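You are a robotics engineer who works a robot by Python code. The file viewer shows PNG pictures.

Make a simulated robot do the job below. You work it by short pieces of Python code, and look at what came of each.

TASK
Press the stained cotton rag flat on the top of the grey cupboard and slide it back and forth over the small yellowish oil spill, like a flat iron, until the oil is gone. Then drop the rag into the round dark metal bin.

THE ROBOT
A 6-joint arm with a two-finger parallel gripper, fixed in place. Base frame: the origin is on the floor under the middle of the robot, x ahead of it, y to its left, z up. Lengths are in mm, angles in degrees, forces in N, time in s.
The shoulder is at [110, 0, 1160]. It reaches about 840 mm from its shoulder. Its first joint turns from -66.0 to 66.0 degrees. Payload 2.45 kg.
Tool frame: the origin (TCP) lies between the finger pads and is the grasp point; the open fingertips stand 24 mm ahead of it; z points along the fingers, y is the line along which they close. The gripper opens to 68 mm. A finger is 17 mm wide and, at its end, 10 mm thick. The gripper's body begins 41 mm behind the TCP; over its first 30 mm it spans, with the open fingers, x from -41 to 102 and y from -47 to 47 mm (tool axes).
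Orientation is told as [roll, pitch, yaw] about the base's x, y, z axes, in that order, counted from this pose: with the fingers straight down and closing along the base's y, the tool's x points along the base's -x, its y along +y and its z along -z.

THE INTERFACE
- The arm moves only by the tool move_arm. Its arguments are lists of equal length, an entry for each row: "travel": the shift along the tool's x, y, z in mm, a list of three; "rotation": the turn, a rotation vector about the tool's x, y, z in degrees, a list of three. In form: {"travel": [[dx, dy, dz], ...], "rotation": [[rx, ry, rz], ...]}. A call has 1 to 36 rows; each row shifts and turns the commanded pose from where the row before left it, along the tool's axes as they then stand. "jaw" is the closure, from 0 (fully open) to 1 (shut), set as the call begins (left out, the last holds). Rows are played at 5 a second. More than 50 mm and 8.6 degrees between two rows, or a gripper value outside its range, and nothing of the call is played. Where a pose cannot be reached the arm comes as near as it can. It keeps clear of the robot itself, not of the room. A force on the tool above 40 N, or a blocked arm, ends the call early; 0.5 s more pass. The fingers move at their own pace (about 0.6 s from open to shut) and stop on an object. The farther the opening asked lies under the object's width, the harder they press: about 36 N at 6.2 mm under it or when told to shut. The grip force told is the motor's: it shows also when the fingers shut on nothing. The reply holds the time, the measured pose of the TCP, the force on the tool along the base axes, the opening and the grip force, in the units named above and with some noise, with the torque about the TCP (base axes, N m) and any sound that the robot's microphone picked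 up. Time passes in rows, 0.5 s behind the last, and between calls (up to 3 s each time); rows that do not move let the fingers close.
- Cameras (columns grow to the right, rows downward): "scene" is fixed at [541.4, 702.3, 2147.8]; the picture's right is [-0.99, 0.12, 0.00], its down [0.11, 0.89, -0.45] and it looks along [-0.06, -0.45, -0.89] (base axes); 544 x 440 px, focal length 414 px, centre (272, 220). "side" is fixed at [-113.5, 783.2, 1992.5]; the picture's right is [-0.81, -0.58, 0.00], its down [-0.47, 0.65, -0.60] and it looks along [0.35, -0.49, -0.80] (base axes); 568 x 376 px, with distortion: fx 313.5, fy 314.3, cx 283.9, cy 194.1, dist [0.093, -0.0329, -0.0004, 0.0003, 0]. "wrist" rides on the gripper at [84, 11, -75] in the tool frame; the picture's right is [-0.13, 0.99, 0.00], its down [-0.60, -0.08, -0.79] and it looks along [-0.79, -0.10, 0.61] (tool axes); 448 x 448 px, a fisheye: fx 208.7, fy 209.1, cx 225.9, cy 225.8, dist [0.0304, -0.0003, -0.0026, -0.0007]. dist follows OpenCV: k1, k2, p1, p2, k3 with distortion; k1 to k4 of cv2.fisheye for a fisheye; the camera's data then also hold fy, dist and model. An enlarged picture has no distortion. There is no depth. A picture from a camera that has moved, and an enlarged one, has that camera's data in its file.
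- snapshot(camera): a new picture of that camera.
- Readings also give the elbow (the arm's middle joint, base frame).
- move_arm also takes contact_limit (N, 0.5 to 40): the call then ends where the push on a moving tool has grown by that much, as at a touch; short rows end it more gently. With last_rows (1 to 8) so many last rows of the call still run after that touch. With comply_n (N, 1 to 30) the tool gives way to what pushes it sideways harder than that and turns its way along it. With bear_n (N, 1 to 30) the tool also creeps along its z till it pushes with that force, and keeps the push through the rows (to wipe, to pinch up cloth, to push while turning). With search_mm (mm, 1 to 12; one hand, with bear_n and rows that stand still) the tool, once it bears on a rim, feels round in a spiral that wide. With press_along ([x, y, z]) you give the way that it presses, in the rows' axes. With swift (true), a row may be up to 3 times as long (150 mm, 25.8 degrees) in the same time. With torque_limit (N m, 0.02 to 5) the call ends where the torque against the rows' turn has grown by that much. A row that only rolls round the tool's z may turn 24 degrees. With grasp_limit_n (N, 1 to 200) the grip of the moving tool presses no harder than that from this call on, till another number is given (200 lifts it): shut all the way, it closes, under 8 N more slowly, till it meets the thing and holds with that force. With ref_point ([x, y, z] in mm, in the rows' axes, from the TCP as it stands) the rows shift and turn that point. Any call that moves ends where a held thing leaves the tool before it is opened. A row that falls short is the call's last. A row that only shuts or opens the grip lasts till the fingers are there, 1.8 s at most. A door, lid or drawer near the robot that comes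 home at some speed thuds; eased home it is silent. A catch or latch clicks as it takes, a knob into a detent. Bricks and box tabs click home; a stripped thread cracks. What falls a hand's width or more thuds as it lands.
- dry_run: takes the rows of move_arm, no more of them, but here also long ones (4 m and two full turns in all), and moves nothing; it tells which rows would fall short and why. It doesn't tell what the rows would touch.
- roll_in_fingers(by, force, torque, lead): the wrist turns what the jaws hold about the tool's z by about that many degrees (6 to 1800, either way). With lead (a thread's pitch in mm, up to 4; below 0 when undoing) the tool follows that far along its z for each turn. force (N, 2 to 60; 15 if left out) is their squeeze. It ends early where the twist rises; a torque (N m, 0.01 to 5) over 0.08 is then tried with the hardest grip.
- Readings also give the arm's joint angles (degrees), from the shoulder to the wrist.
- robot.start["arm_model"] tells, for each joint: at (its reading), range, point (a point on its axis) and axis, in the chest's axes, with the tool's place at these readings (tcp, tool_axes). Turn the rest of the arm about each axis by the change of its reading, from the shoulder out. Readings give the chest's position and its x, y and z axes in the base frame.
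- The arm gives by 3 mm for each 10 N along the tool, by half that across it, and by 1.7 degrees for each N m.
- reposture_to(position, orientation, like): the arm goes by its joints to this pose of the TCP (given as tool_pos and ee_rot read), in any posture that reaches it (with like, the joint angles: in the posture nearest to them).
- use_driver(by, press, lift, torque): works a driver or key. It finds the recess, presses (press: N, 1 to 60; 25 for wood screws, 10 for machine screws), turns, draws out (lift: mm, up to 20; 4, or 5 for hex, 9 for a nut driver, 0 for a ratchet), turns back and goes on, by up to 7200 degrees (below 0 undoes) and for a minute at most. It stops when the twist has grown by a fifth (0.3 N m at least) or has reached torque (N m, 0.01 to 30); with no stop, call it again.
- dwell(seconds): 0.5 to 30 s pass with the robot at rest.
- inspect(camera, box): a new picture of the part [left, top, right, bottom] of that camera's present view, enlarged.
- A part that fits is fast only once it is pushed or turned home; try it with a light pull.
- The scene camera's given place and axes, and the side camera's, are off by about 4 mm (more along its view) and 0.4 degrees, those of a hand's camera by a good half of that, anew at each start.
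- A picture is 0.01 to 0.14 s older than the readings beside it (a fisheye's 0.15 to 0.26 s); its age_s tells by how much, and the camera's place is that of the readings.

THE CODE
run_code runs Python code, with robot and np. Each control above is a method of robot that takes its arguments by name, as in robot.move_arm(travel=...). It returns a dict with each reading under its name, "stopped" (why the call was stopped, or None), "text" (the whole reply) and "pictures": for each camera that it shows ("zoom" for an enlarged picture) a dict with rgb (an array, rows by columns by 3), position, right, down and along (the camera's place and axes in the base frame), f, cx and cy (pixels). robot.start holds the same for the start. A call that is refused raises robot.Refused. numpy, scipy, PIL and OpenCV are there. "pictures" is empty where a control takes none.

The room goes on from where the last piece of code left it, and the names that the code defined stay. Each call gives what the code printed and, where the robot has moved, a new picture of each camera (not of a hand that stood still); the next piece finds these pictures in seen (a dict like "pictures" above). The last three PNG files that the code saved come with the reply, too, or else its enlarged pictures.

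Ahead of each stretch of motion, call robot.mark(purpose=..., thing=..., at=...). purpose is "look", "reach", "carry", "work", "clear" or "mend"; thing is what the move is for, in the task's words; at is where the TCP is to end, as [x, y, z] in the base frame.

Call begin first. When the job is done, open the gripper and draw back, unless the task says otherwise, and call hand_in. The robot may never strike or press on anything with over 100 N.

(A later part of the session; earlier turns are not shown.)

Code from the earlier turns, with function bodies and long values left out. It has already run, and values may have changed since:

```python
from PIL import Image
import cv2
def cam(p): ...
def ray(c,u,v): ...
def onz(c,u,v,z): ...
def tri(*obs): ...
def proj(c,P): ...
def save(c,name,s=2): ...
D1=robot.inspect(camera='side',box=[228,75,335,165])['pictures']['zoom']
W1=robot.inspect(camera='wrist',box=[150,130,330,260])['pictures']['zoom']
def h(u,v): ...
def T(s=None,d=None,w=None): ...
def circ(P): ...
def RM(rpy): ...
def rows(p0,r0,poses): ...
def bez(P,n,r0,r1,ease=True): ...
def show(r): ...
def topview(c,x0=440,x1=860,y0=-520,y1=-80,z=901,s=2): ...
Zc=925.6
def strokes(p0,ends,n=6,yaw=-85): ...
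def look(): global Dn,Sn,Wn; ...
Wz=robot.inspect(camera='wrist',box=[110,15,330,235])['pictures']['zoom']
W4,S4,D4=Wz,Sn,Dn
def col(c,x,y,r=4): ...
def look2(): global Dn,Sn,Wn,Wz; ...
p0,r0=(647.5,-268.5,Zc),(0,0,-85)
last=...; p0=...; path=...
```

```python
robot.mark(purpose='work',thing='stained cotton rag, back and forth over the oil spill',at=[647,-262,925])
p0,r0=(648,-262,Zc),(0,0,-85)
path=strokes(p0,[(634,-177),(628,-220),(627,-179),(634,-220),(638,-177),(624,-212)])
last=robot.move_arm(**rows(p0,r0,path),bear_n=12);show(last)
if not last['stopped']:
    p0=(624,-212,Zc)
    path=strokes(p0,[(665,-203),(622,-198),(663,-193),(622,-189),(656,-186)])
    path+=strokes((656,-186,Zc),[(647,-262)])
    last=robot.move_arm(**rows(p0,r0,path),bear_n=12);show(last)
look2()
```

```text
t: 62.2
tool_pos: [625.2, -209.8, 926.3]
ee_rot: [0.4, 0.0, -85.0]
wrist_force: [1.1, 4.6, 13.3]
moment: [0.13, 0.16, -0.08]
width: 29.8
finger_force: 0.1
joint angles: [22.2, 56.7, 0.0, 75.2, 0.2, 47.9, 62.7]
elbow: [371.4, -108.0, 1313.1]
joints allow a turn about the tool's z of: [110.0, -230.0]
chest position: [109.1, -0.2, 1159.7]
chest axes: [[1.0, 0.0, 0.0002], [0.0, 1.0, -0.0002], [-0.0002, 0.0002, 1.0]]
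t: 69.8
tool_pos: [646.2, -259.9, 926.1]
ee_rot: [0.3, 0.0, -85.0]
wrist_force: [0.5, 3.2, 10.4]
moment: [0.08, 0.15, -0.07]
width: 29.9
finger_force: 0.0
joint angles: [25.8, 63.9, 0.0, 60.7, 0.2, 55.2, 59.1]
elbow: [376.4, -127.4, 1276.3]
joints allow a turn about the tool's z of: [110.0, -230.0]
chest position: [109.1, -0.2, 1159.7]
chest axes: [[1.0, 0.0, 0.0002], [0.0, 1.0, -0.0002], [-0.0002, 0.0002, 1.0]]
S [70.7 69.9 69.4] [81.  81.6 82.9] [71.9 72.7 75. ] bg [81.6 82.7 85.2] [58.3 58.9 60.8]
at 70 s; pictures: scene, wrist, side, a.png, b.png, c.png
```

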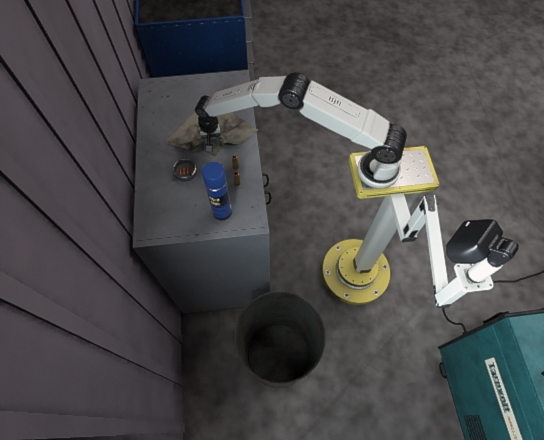

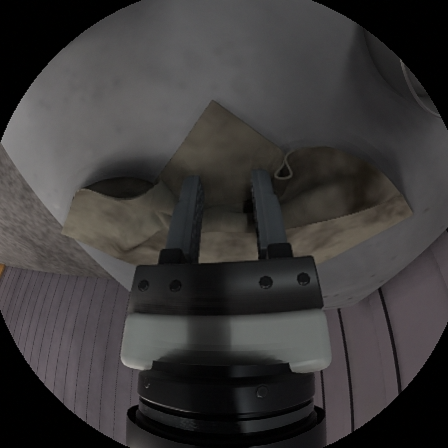

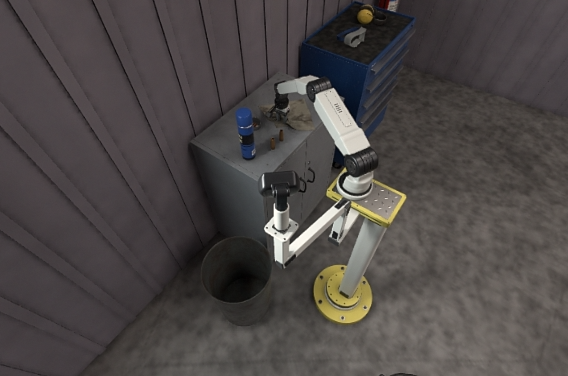

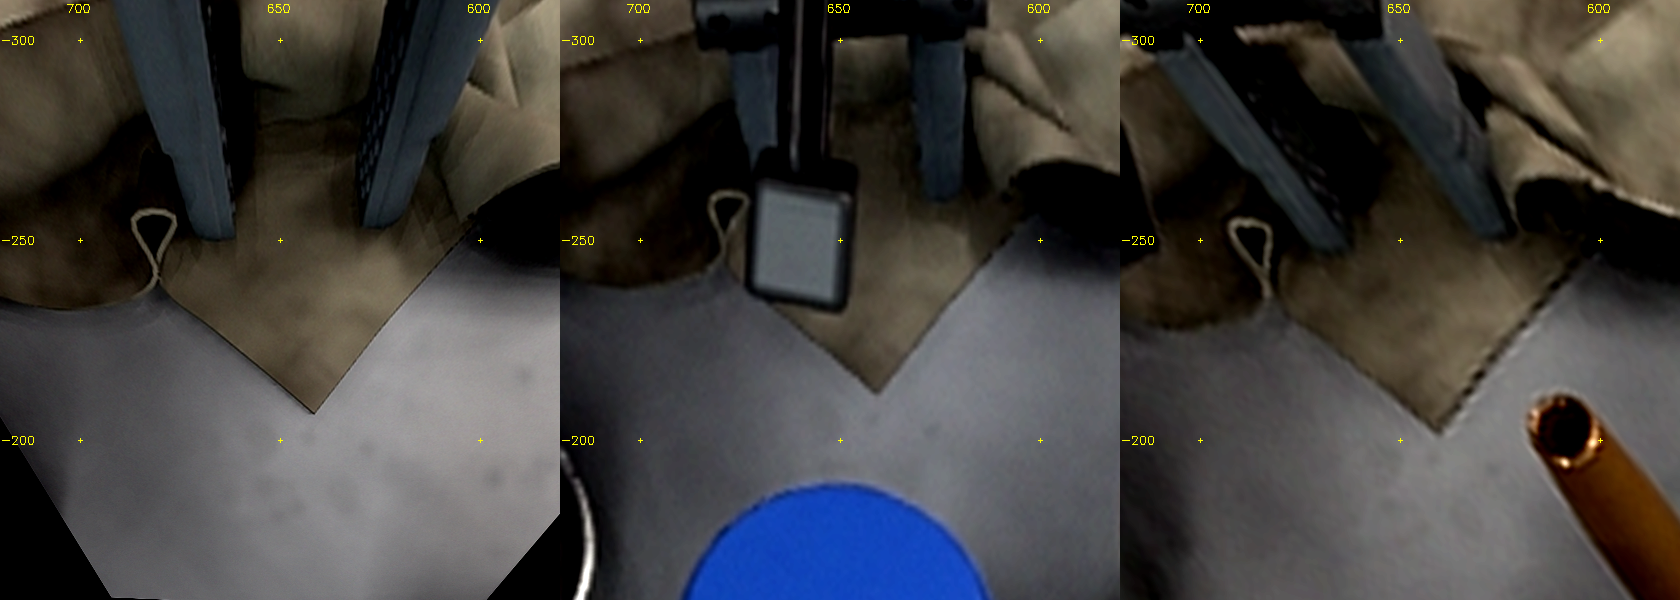

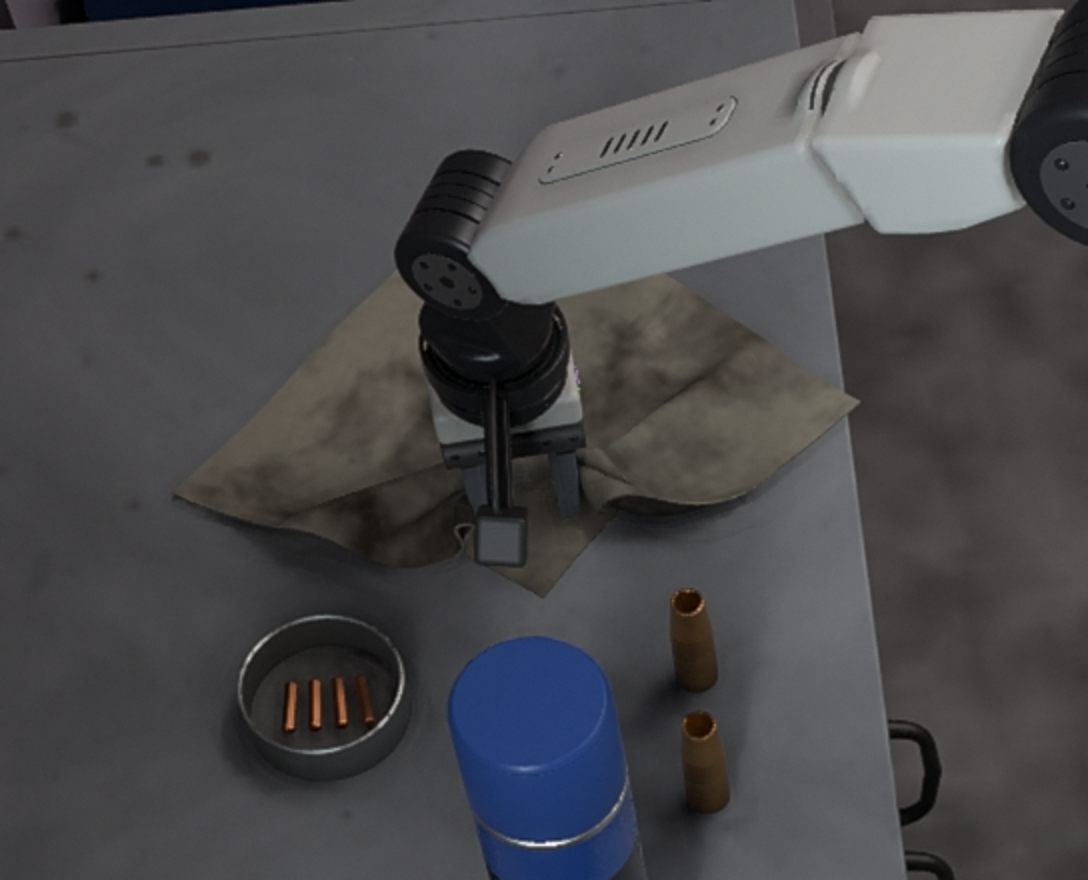

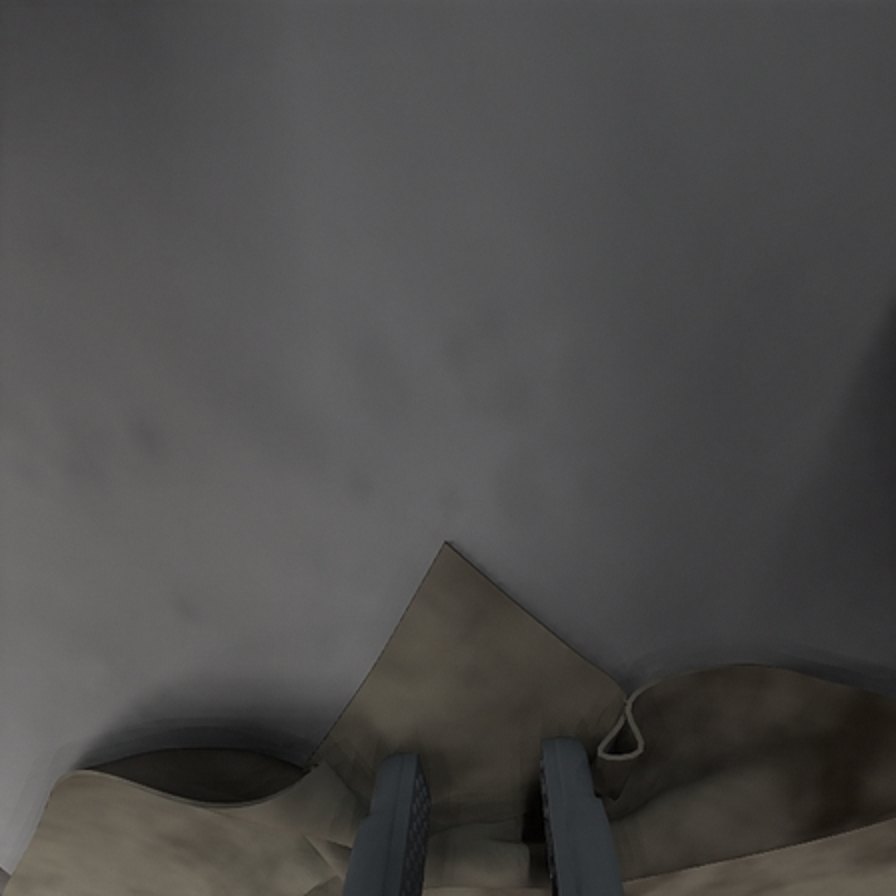

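```python
from scipy.ndimage import gaussian_filter as gf
def hp(c,box=dict(x0=570,x1=720,y0=-290,y1=-140),g=14):
    xs=np.arange(box['x1'],box['x0'],-.25);ys=np.arange(box['y0'],box['y1'],.25)
    X,Y=np.meshgrid(xs,ys)
    uv=proj(c,np.c_[X.ravel(),Y.ravel(),np.full(X.size,900.)]).astype(np.float32)
    im=cv2.remap(c['rgb'].astype(np.float32),uv[:,0].reshape(X.shape),uv[:,1].reshape(X.shape),cv2.INTER_LINEAR).mean(2)+1
    d=(gf(im,3)/gf(im,40)-1)*100
    o=np.ascontiguousarray(np.repeat(np.clip(128+g*d,0,255).astype(np.uint8)[...,None],3,2))
    for x in (600,650,700):
        for y in (-250,-200,-150):
            cv2.drawMarker(o,(int((box['x1']-x)*4),int((y-box['y0'])*4)),(255,255,0),0,7)
    return o
W7,S7,D7=Wz,Sn,Dn
Image.fromarray(np.vstack([np.hstack([hp(W1),hp(W4),hp(W7)]),np.hstack([hp(D1),hp(D4),hp(D7)])])).save('a.png')
```

```text
at 70 s; pictures: a.png
```

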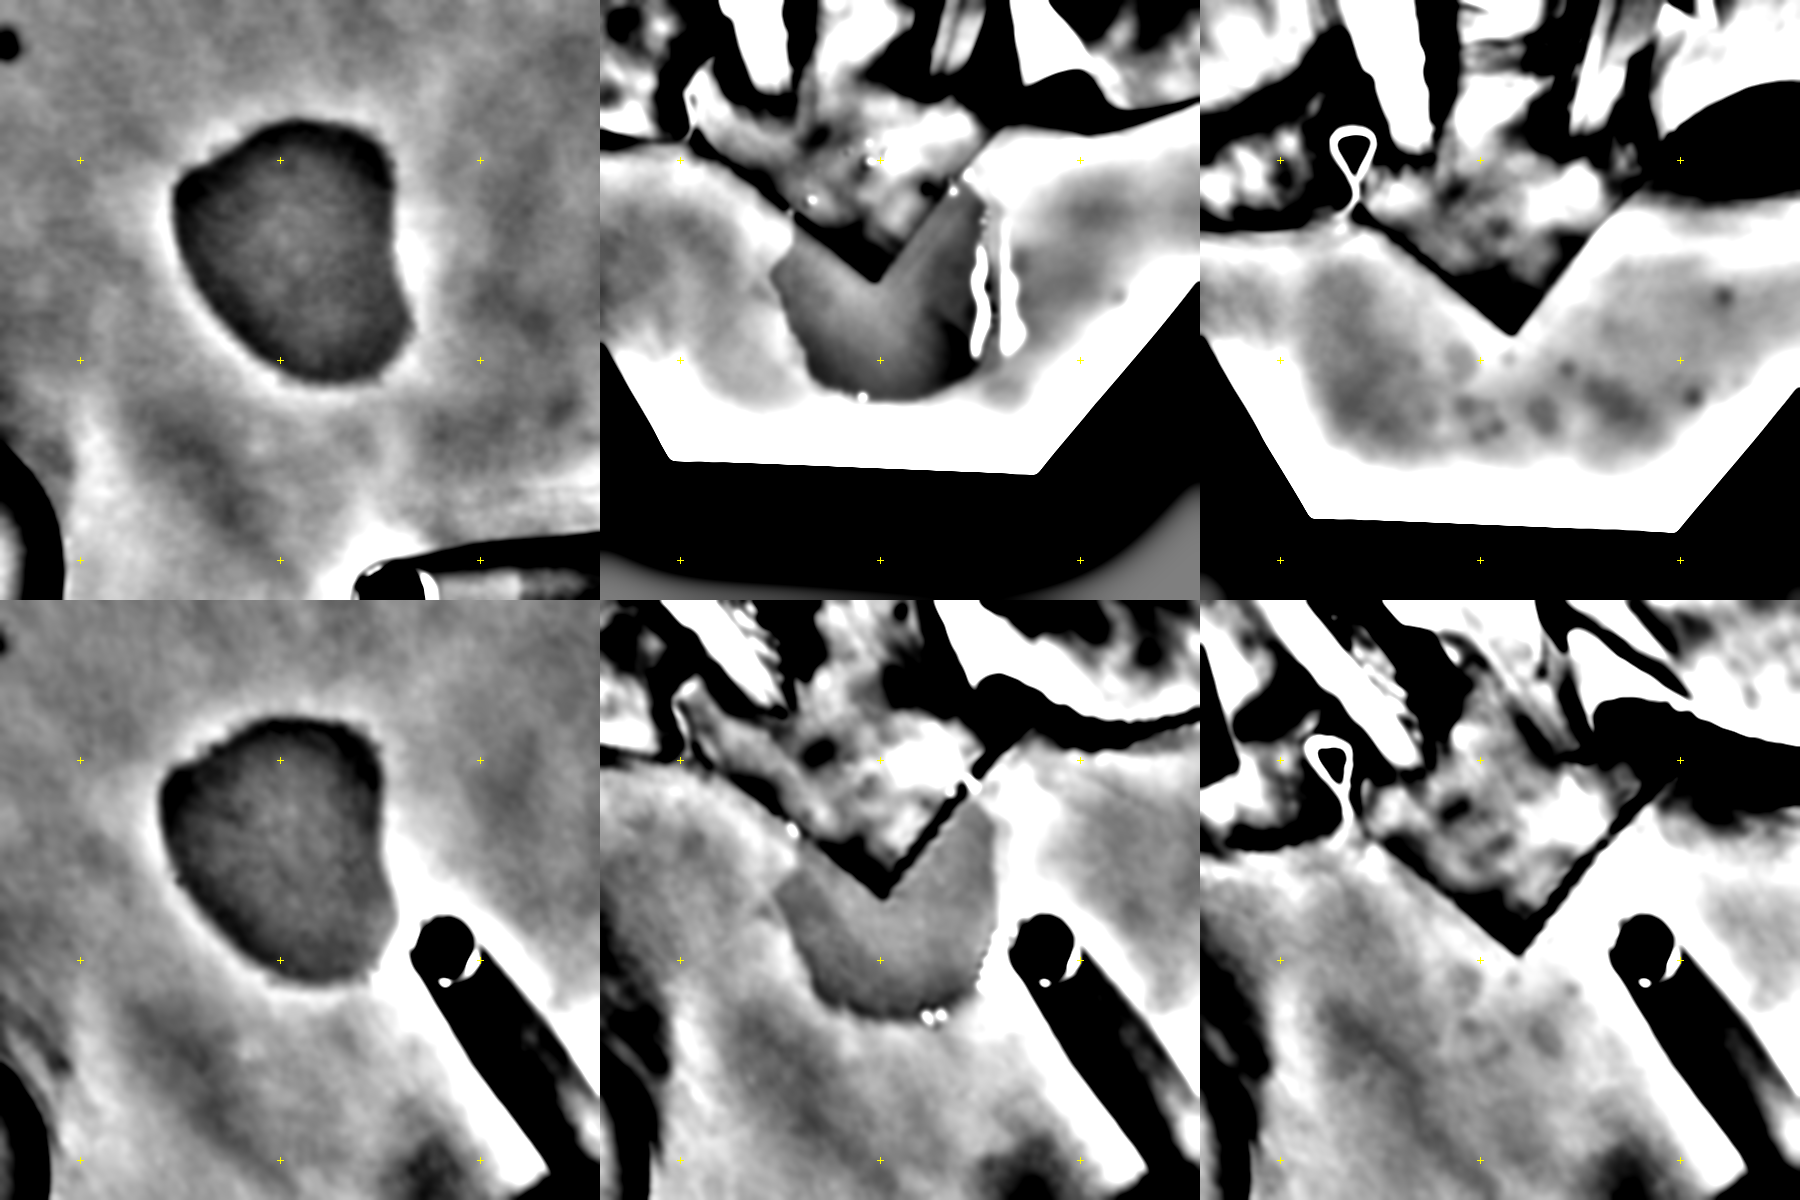

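```python
robot.mark(purpose='work',thing='stained cotton rag, back and forth over the oil spill',at=[647,-275,925])
p0,r0=(647,-262,Zc),(0,0,-85)
path=[];a=p0
for e,n in [((631,-176),6),((627,-212),5),((621,-180),4),((651,-181),4),((622,-186),4),((657,-190),5),((647,-275),8)]:
    path+=strokes(a,[e],n);a=(e[0],e[1],Zc)
last=robot.move_arm(**rows(p0,r0,path),bear_n=12);show(last)
look2()
Image.fromarray(np.hstack([hp(W7),hp(Wz),hp(Dn)])).save('a.png')
```

```text
t: 77.4
tool_pos: [646.9, -273.8, 925.0]
ee_rot: [0.3, 0.0, -85.0]
wrist_force: [-0.7, 5.1, 11.1]
moment: [0.12, 0.12, -0.05]
width: 29.9
finger_force: 0.0
joint angles: [27.0, 65.2, 0.0, 58.2, 0.2, 56.5, 57.9]
elbow: [373.3, -136.0, 1267.0]
joints allow a turn about the tool's z of: [110.0, -230.0]
chest position: [109.1, -0.2, 1159.7]
chest axes: [[1.0, 0.0, 0.0002], [0.0, 1.0, -0.0002], [-0.0002, 0.0002, 1.0]]
S [84.6 85.3 88.2] [86.5 87.3 89.9] [76.5 77.2 80. ] bg [79.3 80.6 83.1] [61.8 62.1 64.6]
at 77 s; pictures: scene, wrist, side, b.png, c.png, a.png
```

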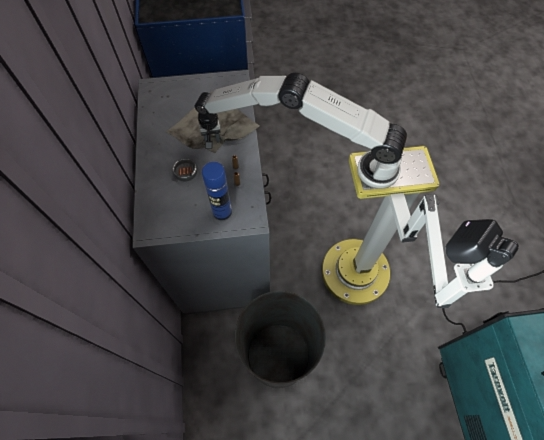

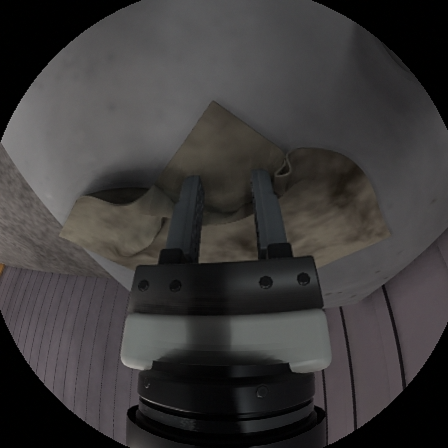

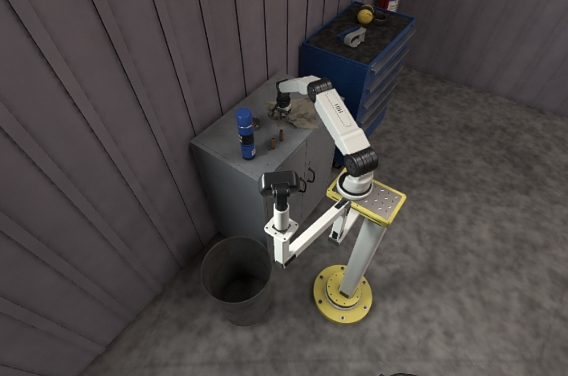

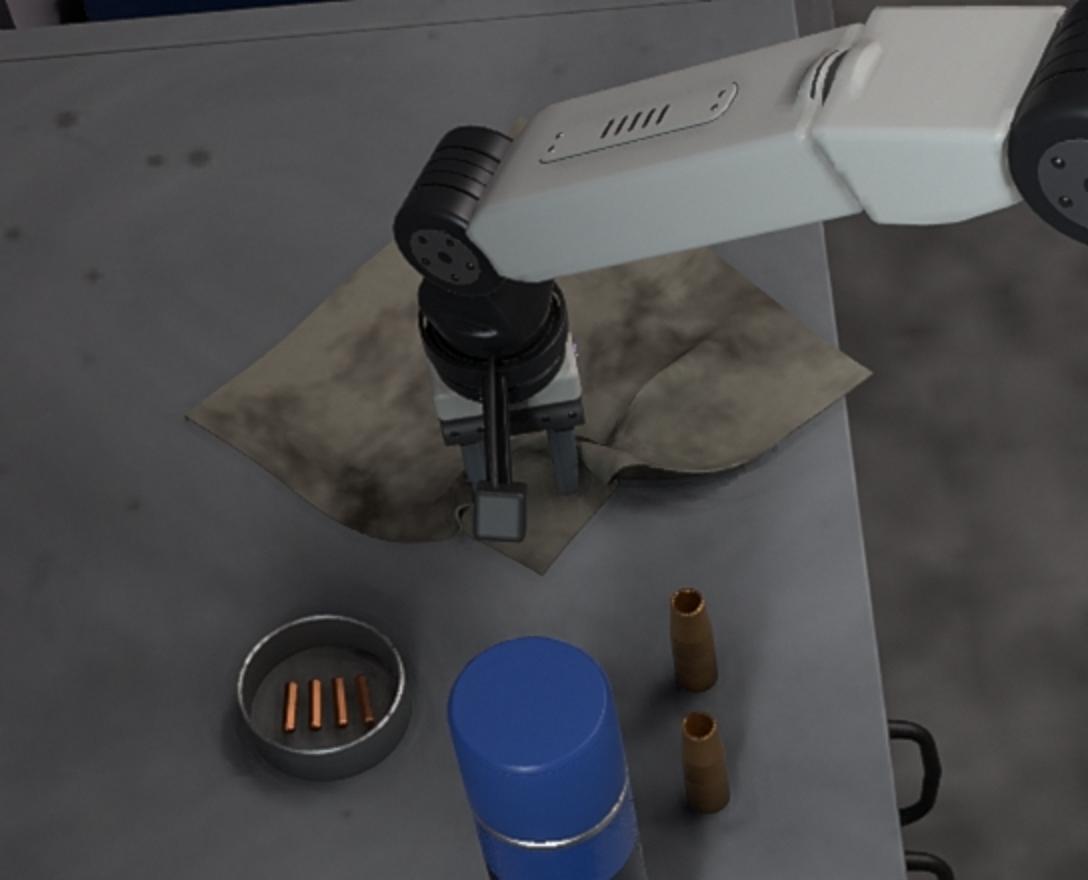

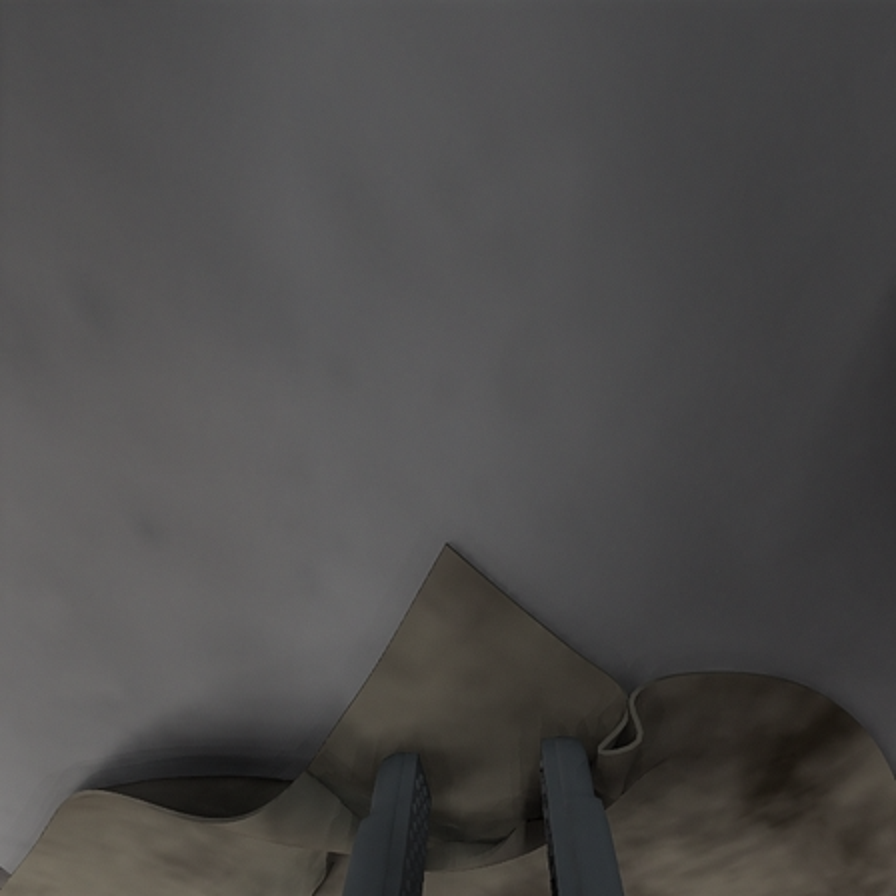

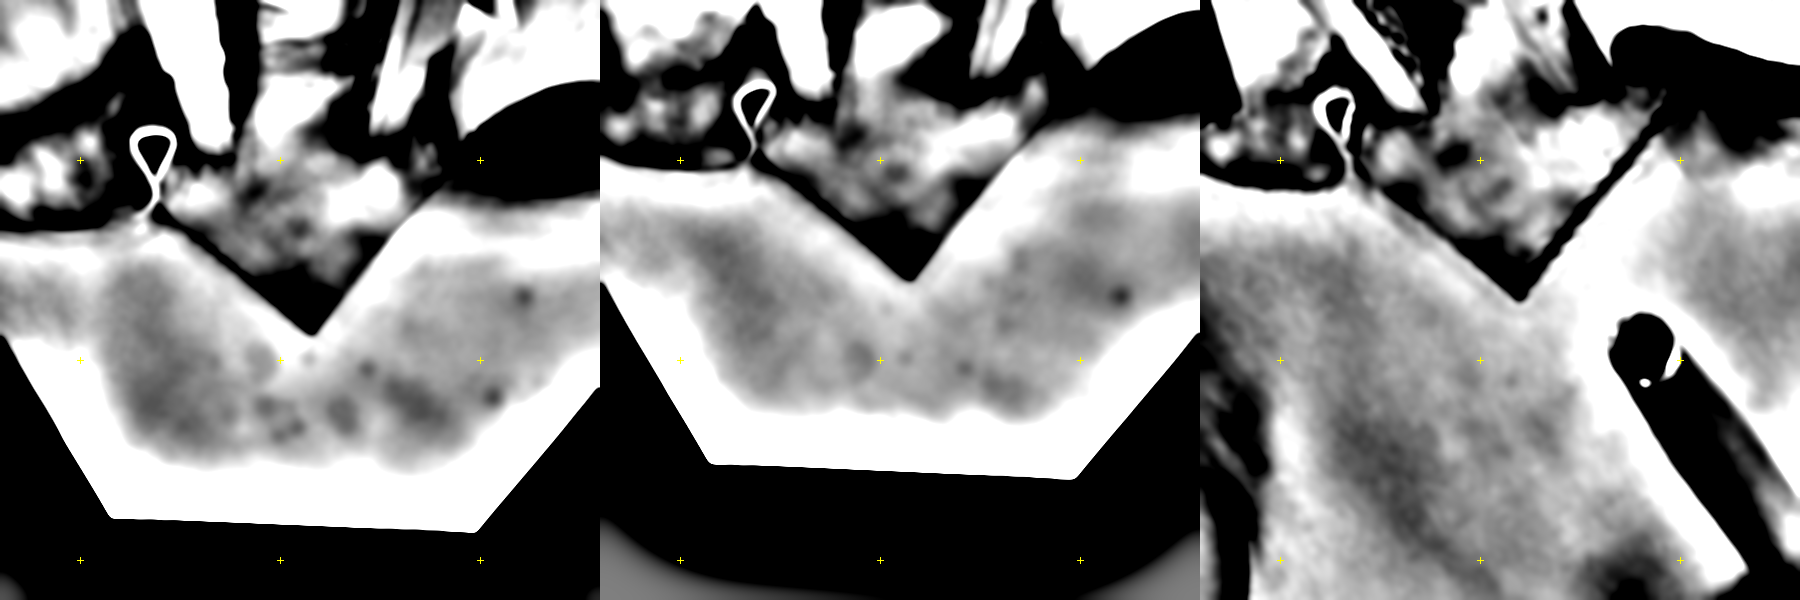

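```python
robot.mark(purpose='reach',thing='stained cotton rag (pinch it up)',at=[647,-274,925])
last=robot.move_arm(travel=[[0,0,0]]*4,rotation=[[0,0,0]]*4,jaw=1,bear_n=7);show(last)
Wz=robot.inspect(camera='wrist',box=[130,70,320,260])['pictures']['zoom'];save(Wz,'a.png')
Dn=robot.inspect(camera='side',box=[250,85,315,140])['pictures']['zoom'];save(Dn,'b.png')
```

```text
t: 79.6
tool_pos: [645.5, -274.4, 926.4]
ee_rot: [0.3, -0.4, -85.1]
wrist_force: [0.8, 0.5, 5.4]
mean force: [-0.73, 1.1, 6.94]
moment: [0.01, 0.0, -0.01]
width: 1.7
finger_force: 35.8
joint angles: [27.1, 64.9, 0.0, 58.8, -0.2, 55.9, 58.2]
elbow: [375.4, -138.1, 1270.3]
joints allow a turn about the tool's z of: [110.0, -230.0]
chest position: [109.2, -0.4, 1159.7]
chest axes: [[1.0, 0.0, 0.0001], [0.0, 1.0, 0.0], [-0.0001, 0.0, 1.0]]
at 80 s; pictures: scene, wrist, side, a.png, b.png
```

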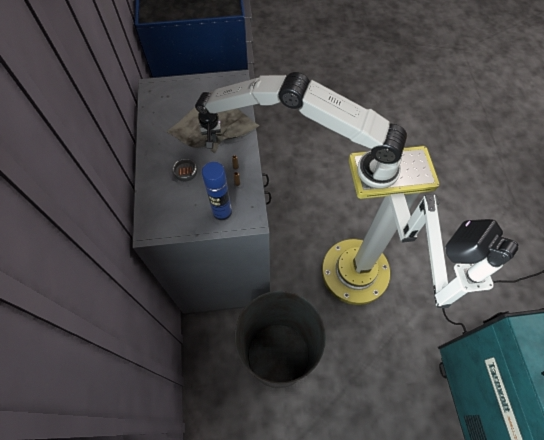

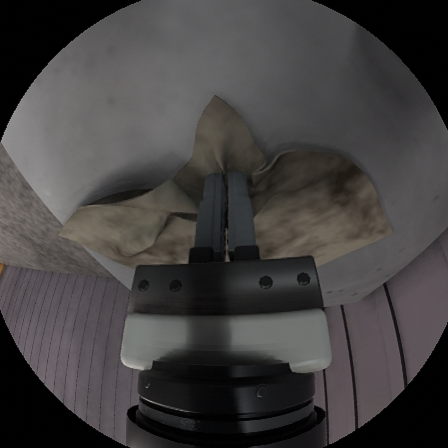

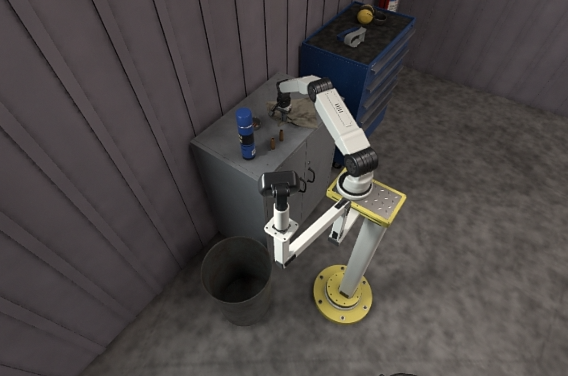

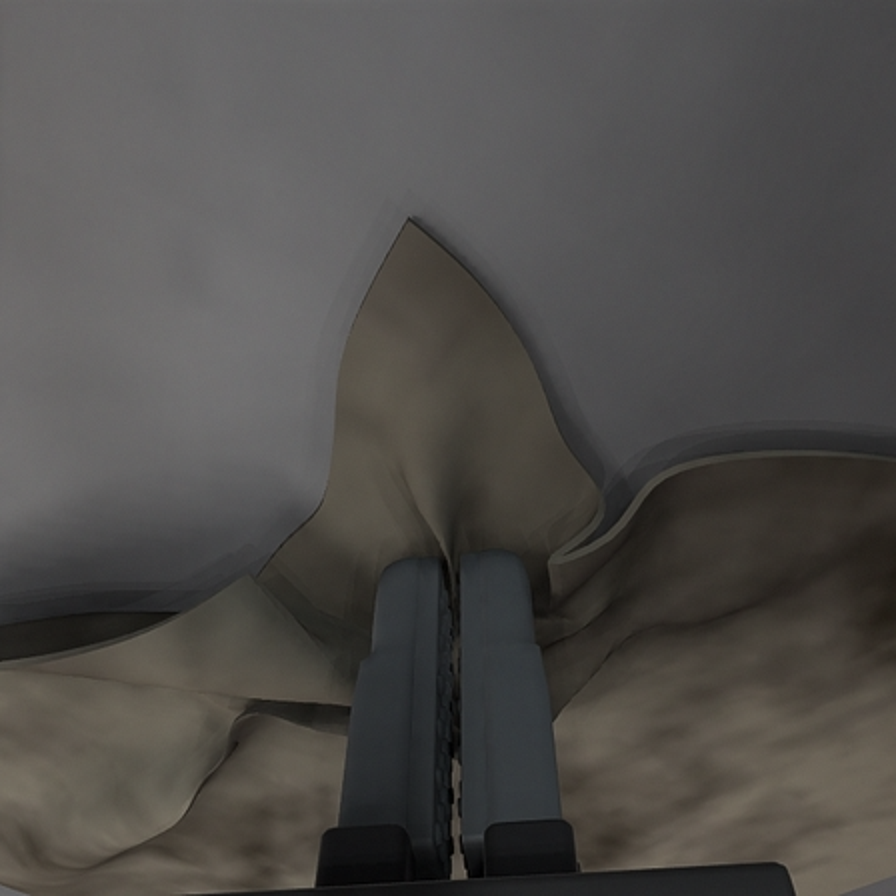

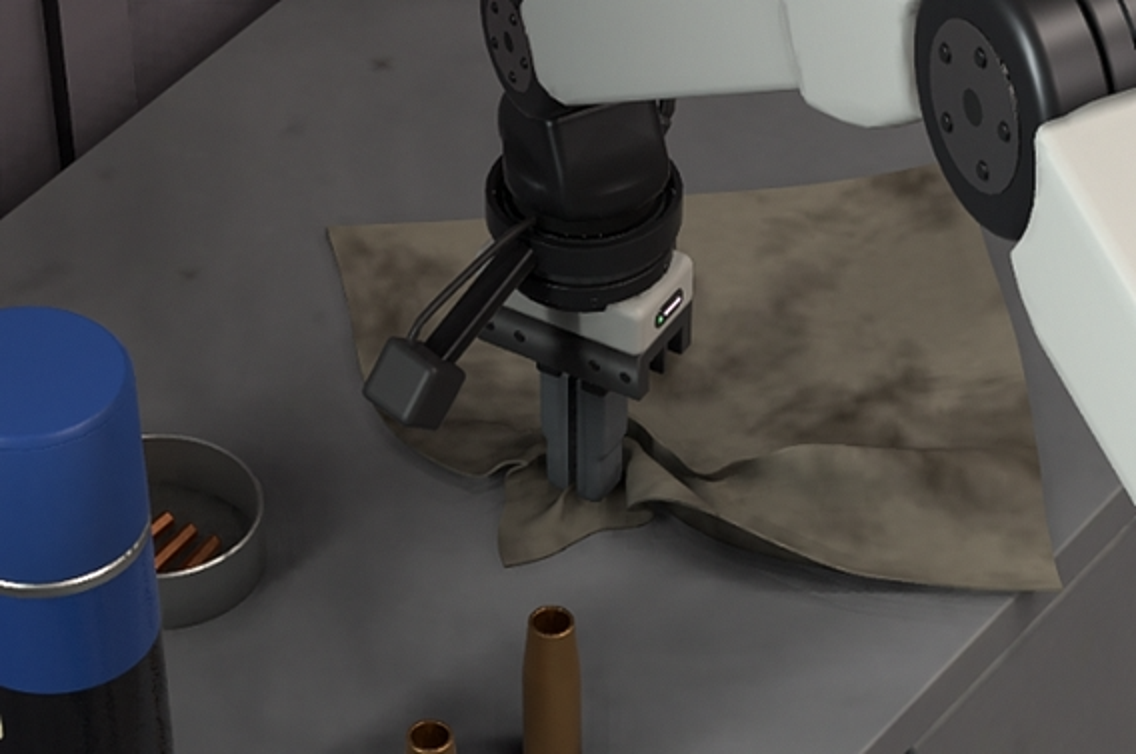

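```python
robot.mark(purpose='carry',thing='stained cotton rag',at=[540,-350,1280])
p0,r0=last['tool_pos'],last['ee_rot']
path=bez([p0,(645,-300,1030),(620,-380,1180),(540,-350,1280)],15,r0,(0,0,-78))
rw=rows(p0,r0,path);print(robot.dry_run(**rw)['text'])
last=robot.move_arm(**rw);show(last)
Sn=robot.inspect(camera='scene',box=[155,75,275,195])['pictures']['zoom']
Dn=robot.inspect(camera='side',box=[228,45,355,165])['pictures']['zoom']
save(Sn,'a.png');save(Dn,'b.png')
Dz=robot.inspect(camera='side',box=[250,95,310,140])['pictures']['zoom']
Sz=robot.inspect(camera='scene',box=[180,115,245,170])['pictures']['zoom']
bx=dict(x0=570,x1=720,y0=-320,y1=-140)
Image.fromarray(np.hstack([hp(D1,bx),hp(Dz,bx),hp(Sz,bx)])).save('c.png')
```

```text
every row is in reach
t: 83.0
tool_pos: [542.2, -349.4, 1275.3]
ee_rot: [-0.5, 0.1, -77.7]
wrist_force: [0.2, -0.3, -0.6]
moment: [0.0, -0.01, 0.01]
width: 1.7
finger_force: 36.2
joint angles: [38.9, 38.1, 0.0, 46.5, -0.3, 95.9, 38.8]
elbow: [278.5, -136.8, 1392.7]
joints allow a turn about the tool's z of: [130.0, -210.0]
chest position: [109.3, -0.4, 1159.7]
chest axes: [[1.0, 0.0, 0.0], [0.0, 1.0, 0.0], [0.0, 0.0, 1.0]]
at 86 s; pictures: scene, wrist, side, a.png, b.png, c.png
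```

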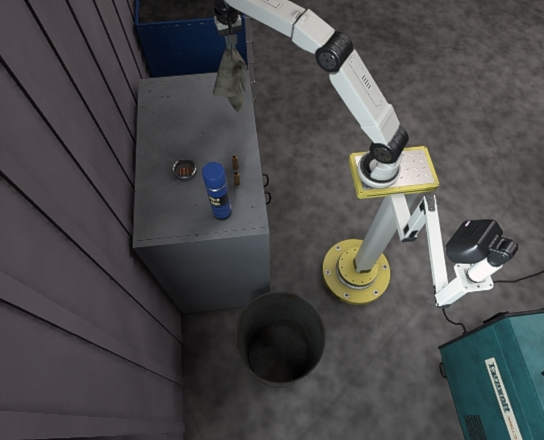

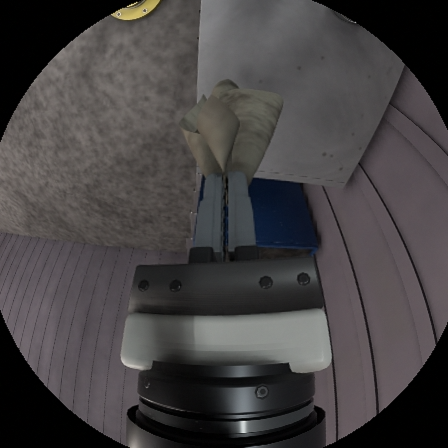

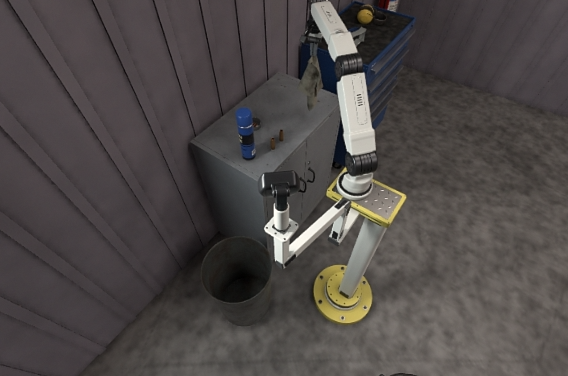

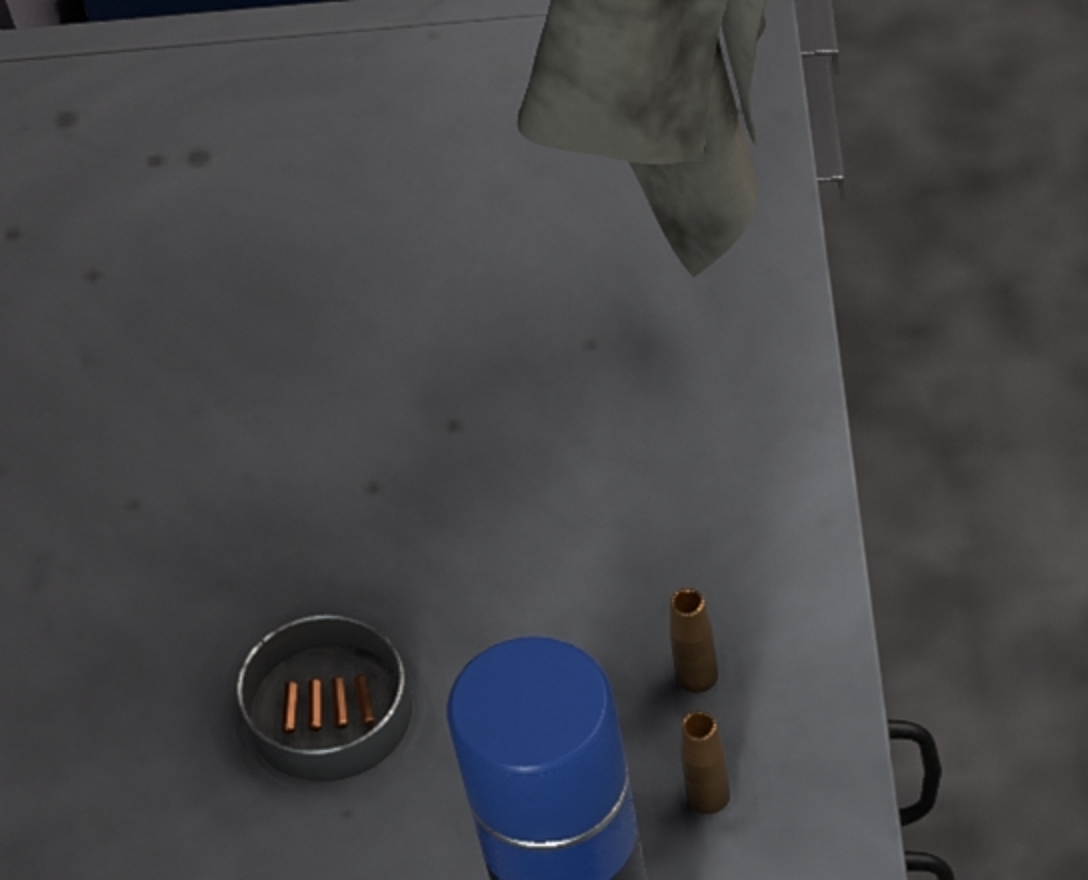

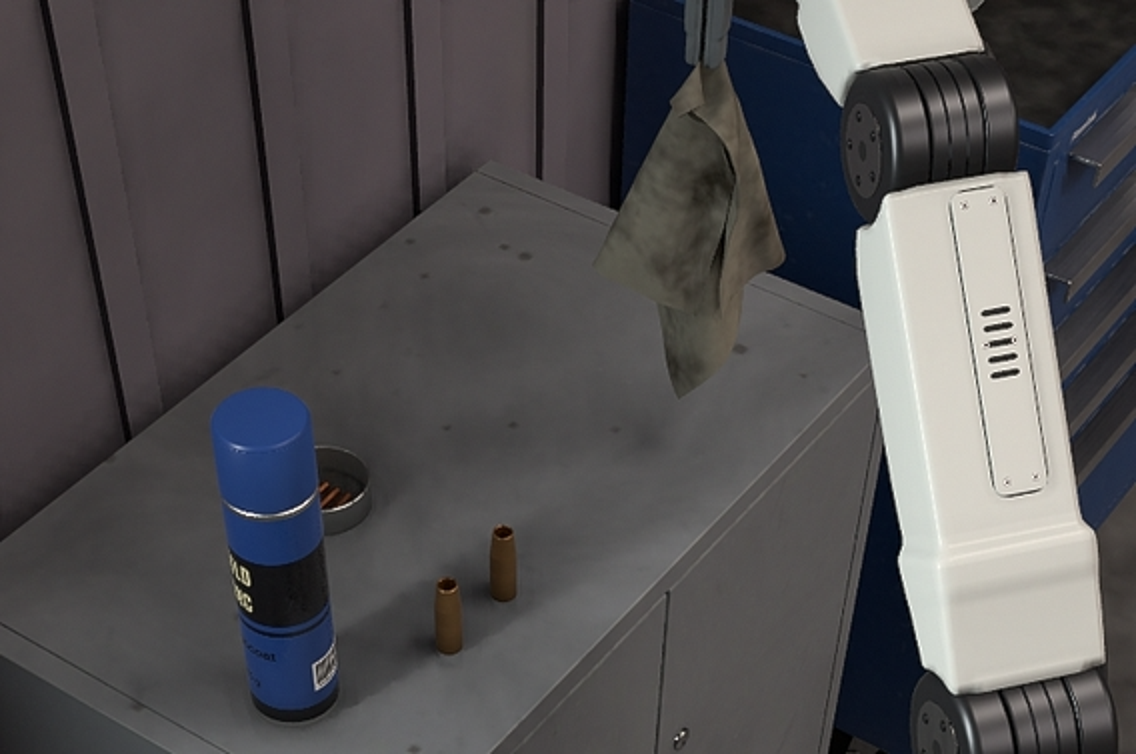

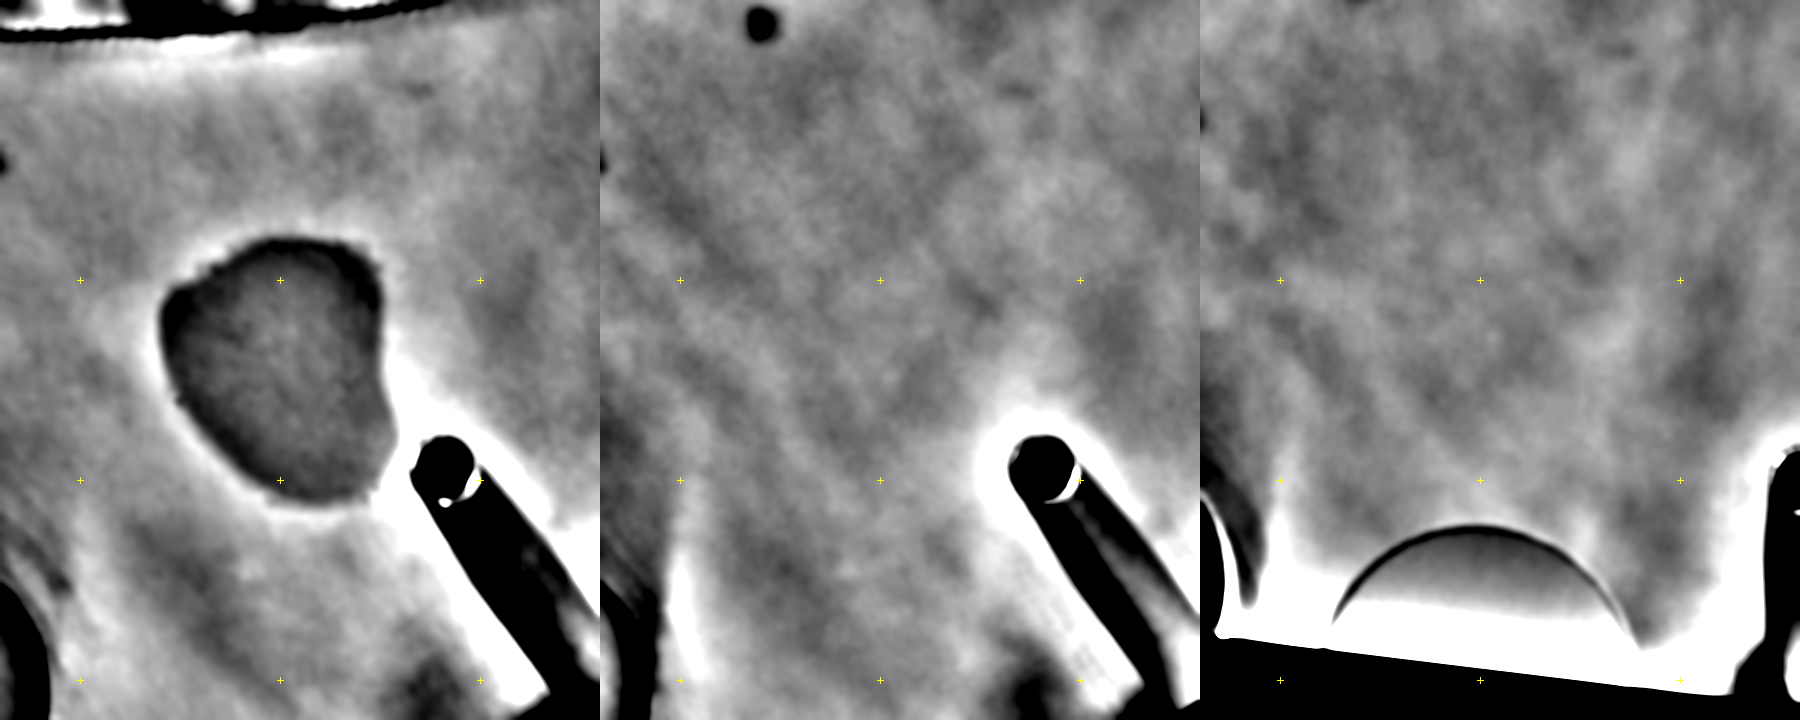

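```python
print('rag tip',tri((Sn,*h(694,276)),(Dn,*h(680,398))))
print('rag side',tri((Sn,*h(519,125)),(Dn,*h(595,265))))
Sq=robot.inspect(camera='scene',box=[165,105,235,165])['pictures']['zoom']
im=Sq['rgb'].astype(float);Image.fromarray(np.clip((im-40)*3.5,0,255).astype(np.uint8)).resize((1088,880),Image.BICUBIC).save('a.png')
p0,r0=last['tool_pos'],last['ee_rot']
cp=bez([p0,(380,-270,1290),(340,80,1290),(468,382,1250),(468,382,1050),(468,382,760)],36,r0,(0,0,10))
for q,r in cp[::2]: print(q.round(),r.round())
rw=rows(p0,r0,cp);print(np.linalg.norm(rw['travel'],axis=1).max());print(robot.dry_run(**rw)['text'])
```

```text
rag tip (array([ 548.2, -359.9,  957.4]), [1.0, 1.0])
rag side (array([ 624.5, -356.1, 1061.6]), [9.1, 9.1])
[ 531. -344. 1276.] [ -0.   0. -77.]
[ 505. -324. 1279.] [ -0.   0. -74.]
[ 477. -291. 1281.] [ -0.   0. -71.]
[ 451. -244. 1282.] [ -0.   0. -67.]
[ 430. -185. 1281.] [ -0.   0. -62.]
[ 415. -117. 1278.] [ -0.   0. -56.]
[ 407.  -41. 1271.] [ -0.   0. -50.]
[ 406.   40. 1258.] [ -0.   0. -44.]
[ 412.  121. 1238.] [ -0.   0. -37.]
[ 422.  200. 1206.] [ -0.   0. -31.]
[ 436.  269. 1161.] [ -0.   0. -24.]
[ 449.  323. 1101.] [ -0.   0. -18.]
[ 459.  355. 1032.] [ -0.   0. -12.]
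[464. 372. 964.] [-0.  0. -6.]
[467. 379. 902.] [-0.  0. -1.]
[468. 381. 849.] [-0.  0.  3.]
[468. 382. 805.] [-0.  0.  6.]
[468. 382. 772.] [-0.  0.  9.]
42.643801448745165
every row is in reach
at 90 s; pictures: scene, wrist, side, a.png
```

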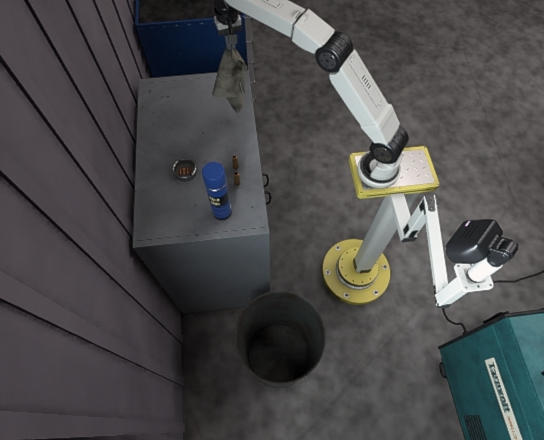

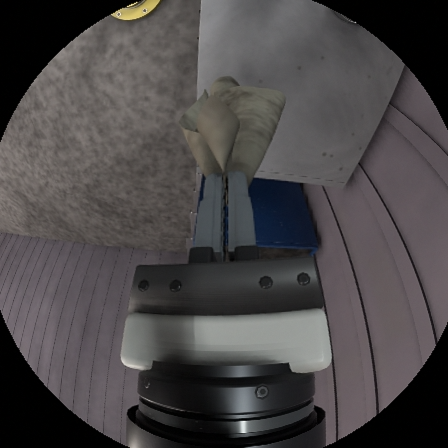

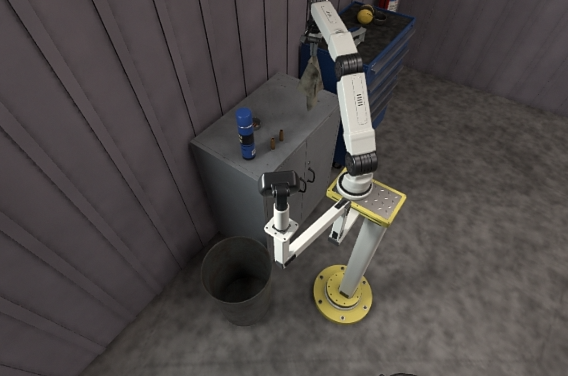

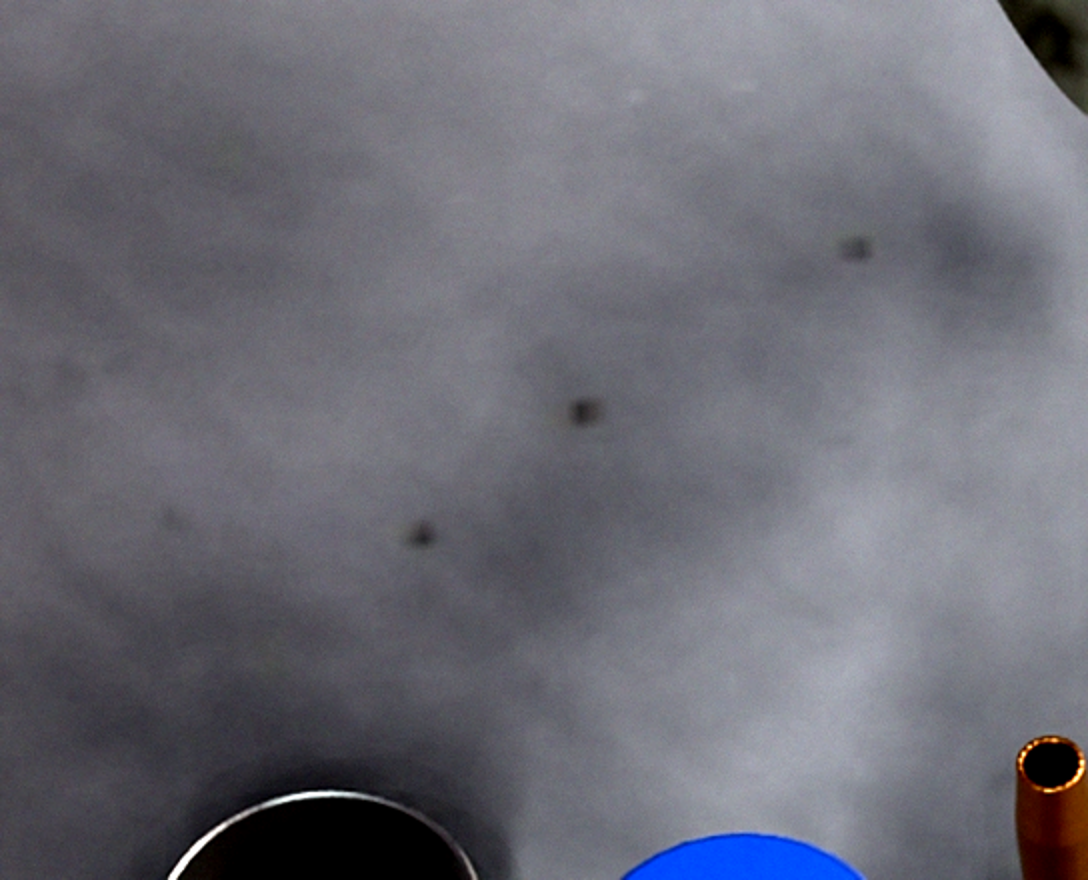

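```python
robot.mark(purpose='carry',thing='stained cotton rag to the round dark metal bin',at=[465,382,730])
p0,r0=last['tool_pos'],last['ee_rot']
cp=bez([p0,(380,-270,1290),(340,80,1290),(465,382,1250),(465,382,1050),(465,382,730)],36,r0,(0,0,0))
rw=rows(p0,r0,cp);d=robot.dry_run(**rw)['text'];print(d)
if 'every row' in d:
    last=robot.move_arm(**rw);show(last)
Sn=robot.inspect(camera='scene',box=[215,270,345,400])['pictures']['zoom']
Dn=robot.inspect(camera='side',box=[170,190,310,335])['pictures']['zoom']
save(Sn,'a.png');save(Dn,'b.png')
```

```text
every row is in reach
t: 97.8
tool_pos: [469.5, 383.0, 730.7]
ee_rot: [0.2, -0.6, -0.2]
wrist_force: [0.3, 0.8, 1.0]
moment: [0.01, -0.01, -0.06]
width: 1.7
finger_force: 35.8
joint angles: [-46.8, 80.6, 0.0, 67.4, -0.3, 31.5, 47.1]
elbow: [326.9, 230.3, 1184.6]
joints allow a turn about the tool's z of: [120.0, -220.0]
chest position: [109.3, -0.4, 1159.7]
chest axes: [[1.0, 0.0, 0.0], [0.0, 1.0, 0.0], [0.0, 0.0, 1.0]]
at 99 s; pictures: scene, wrist, side, a.png, b.png
```

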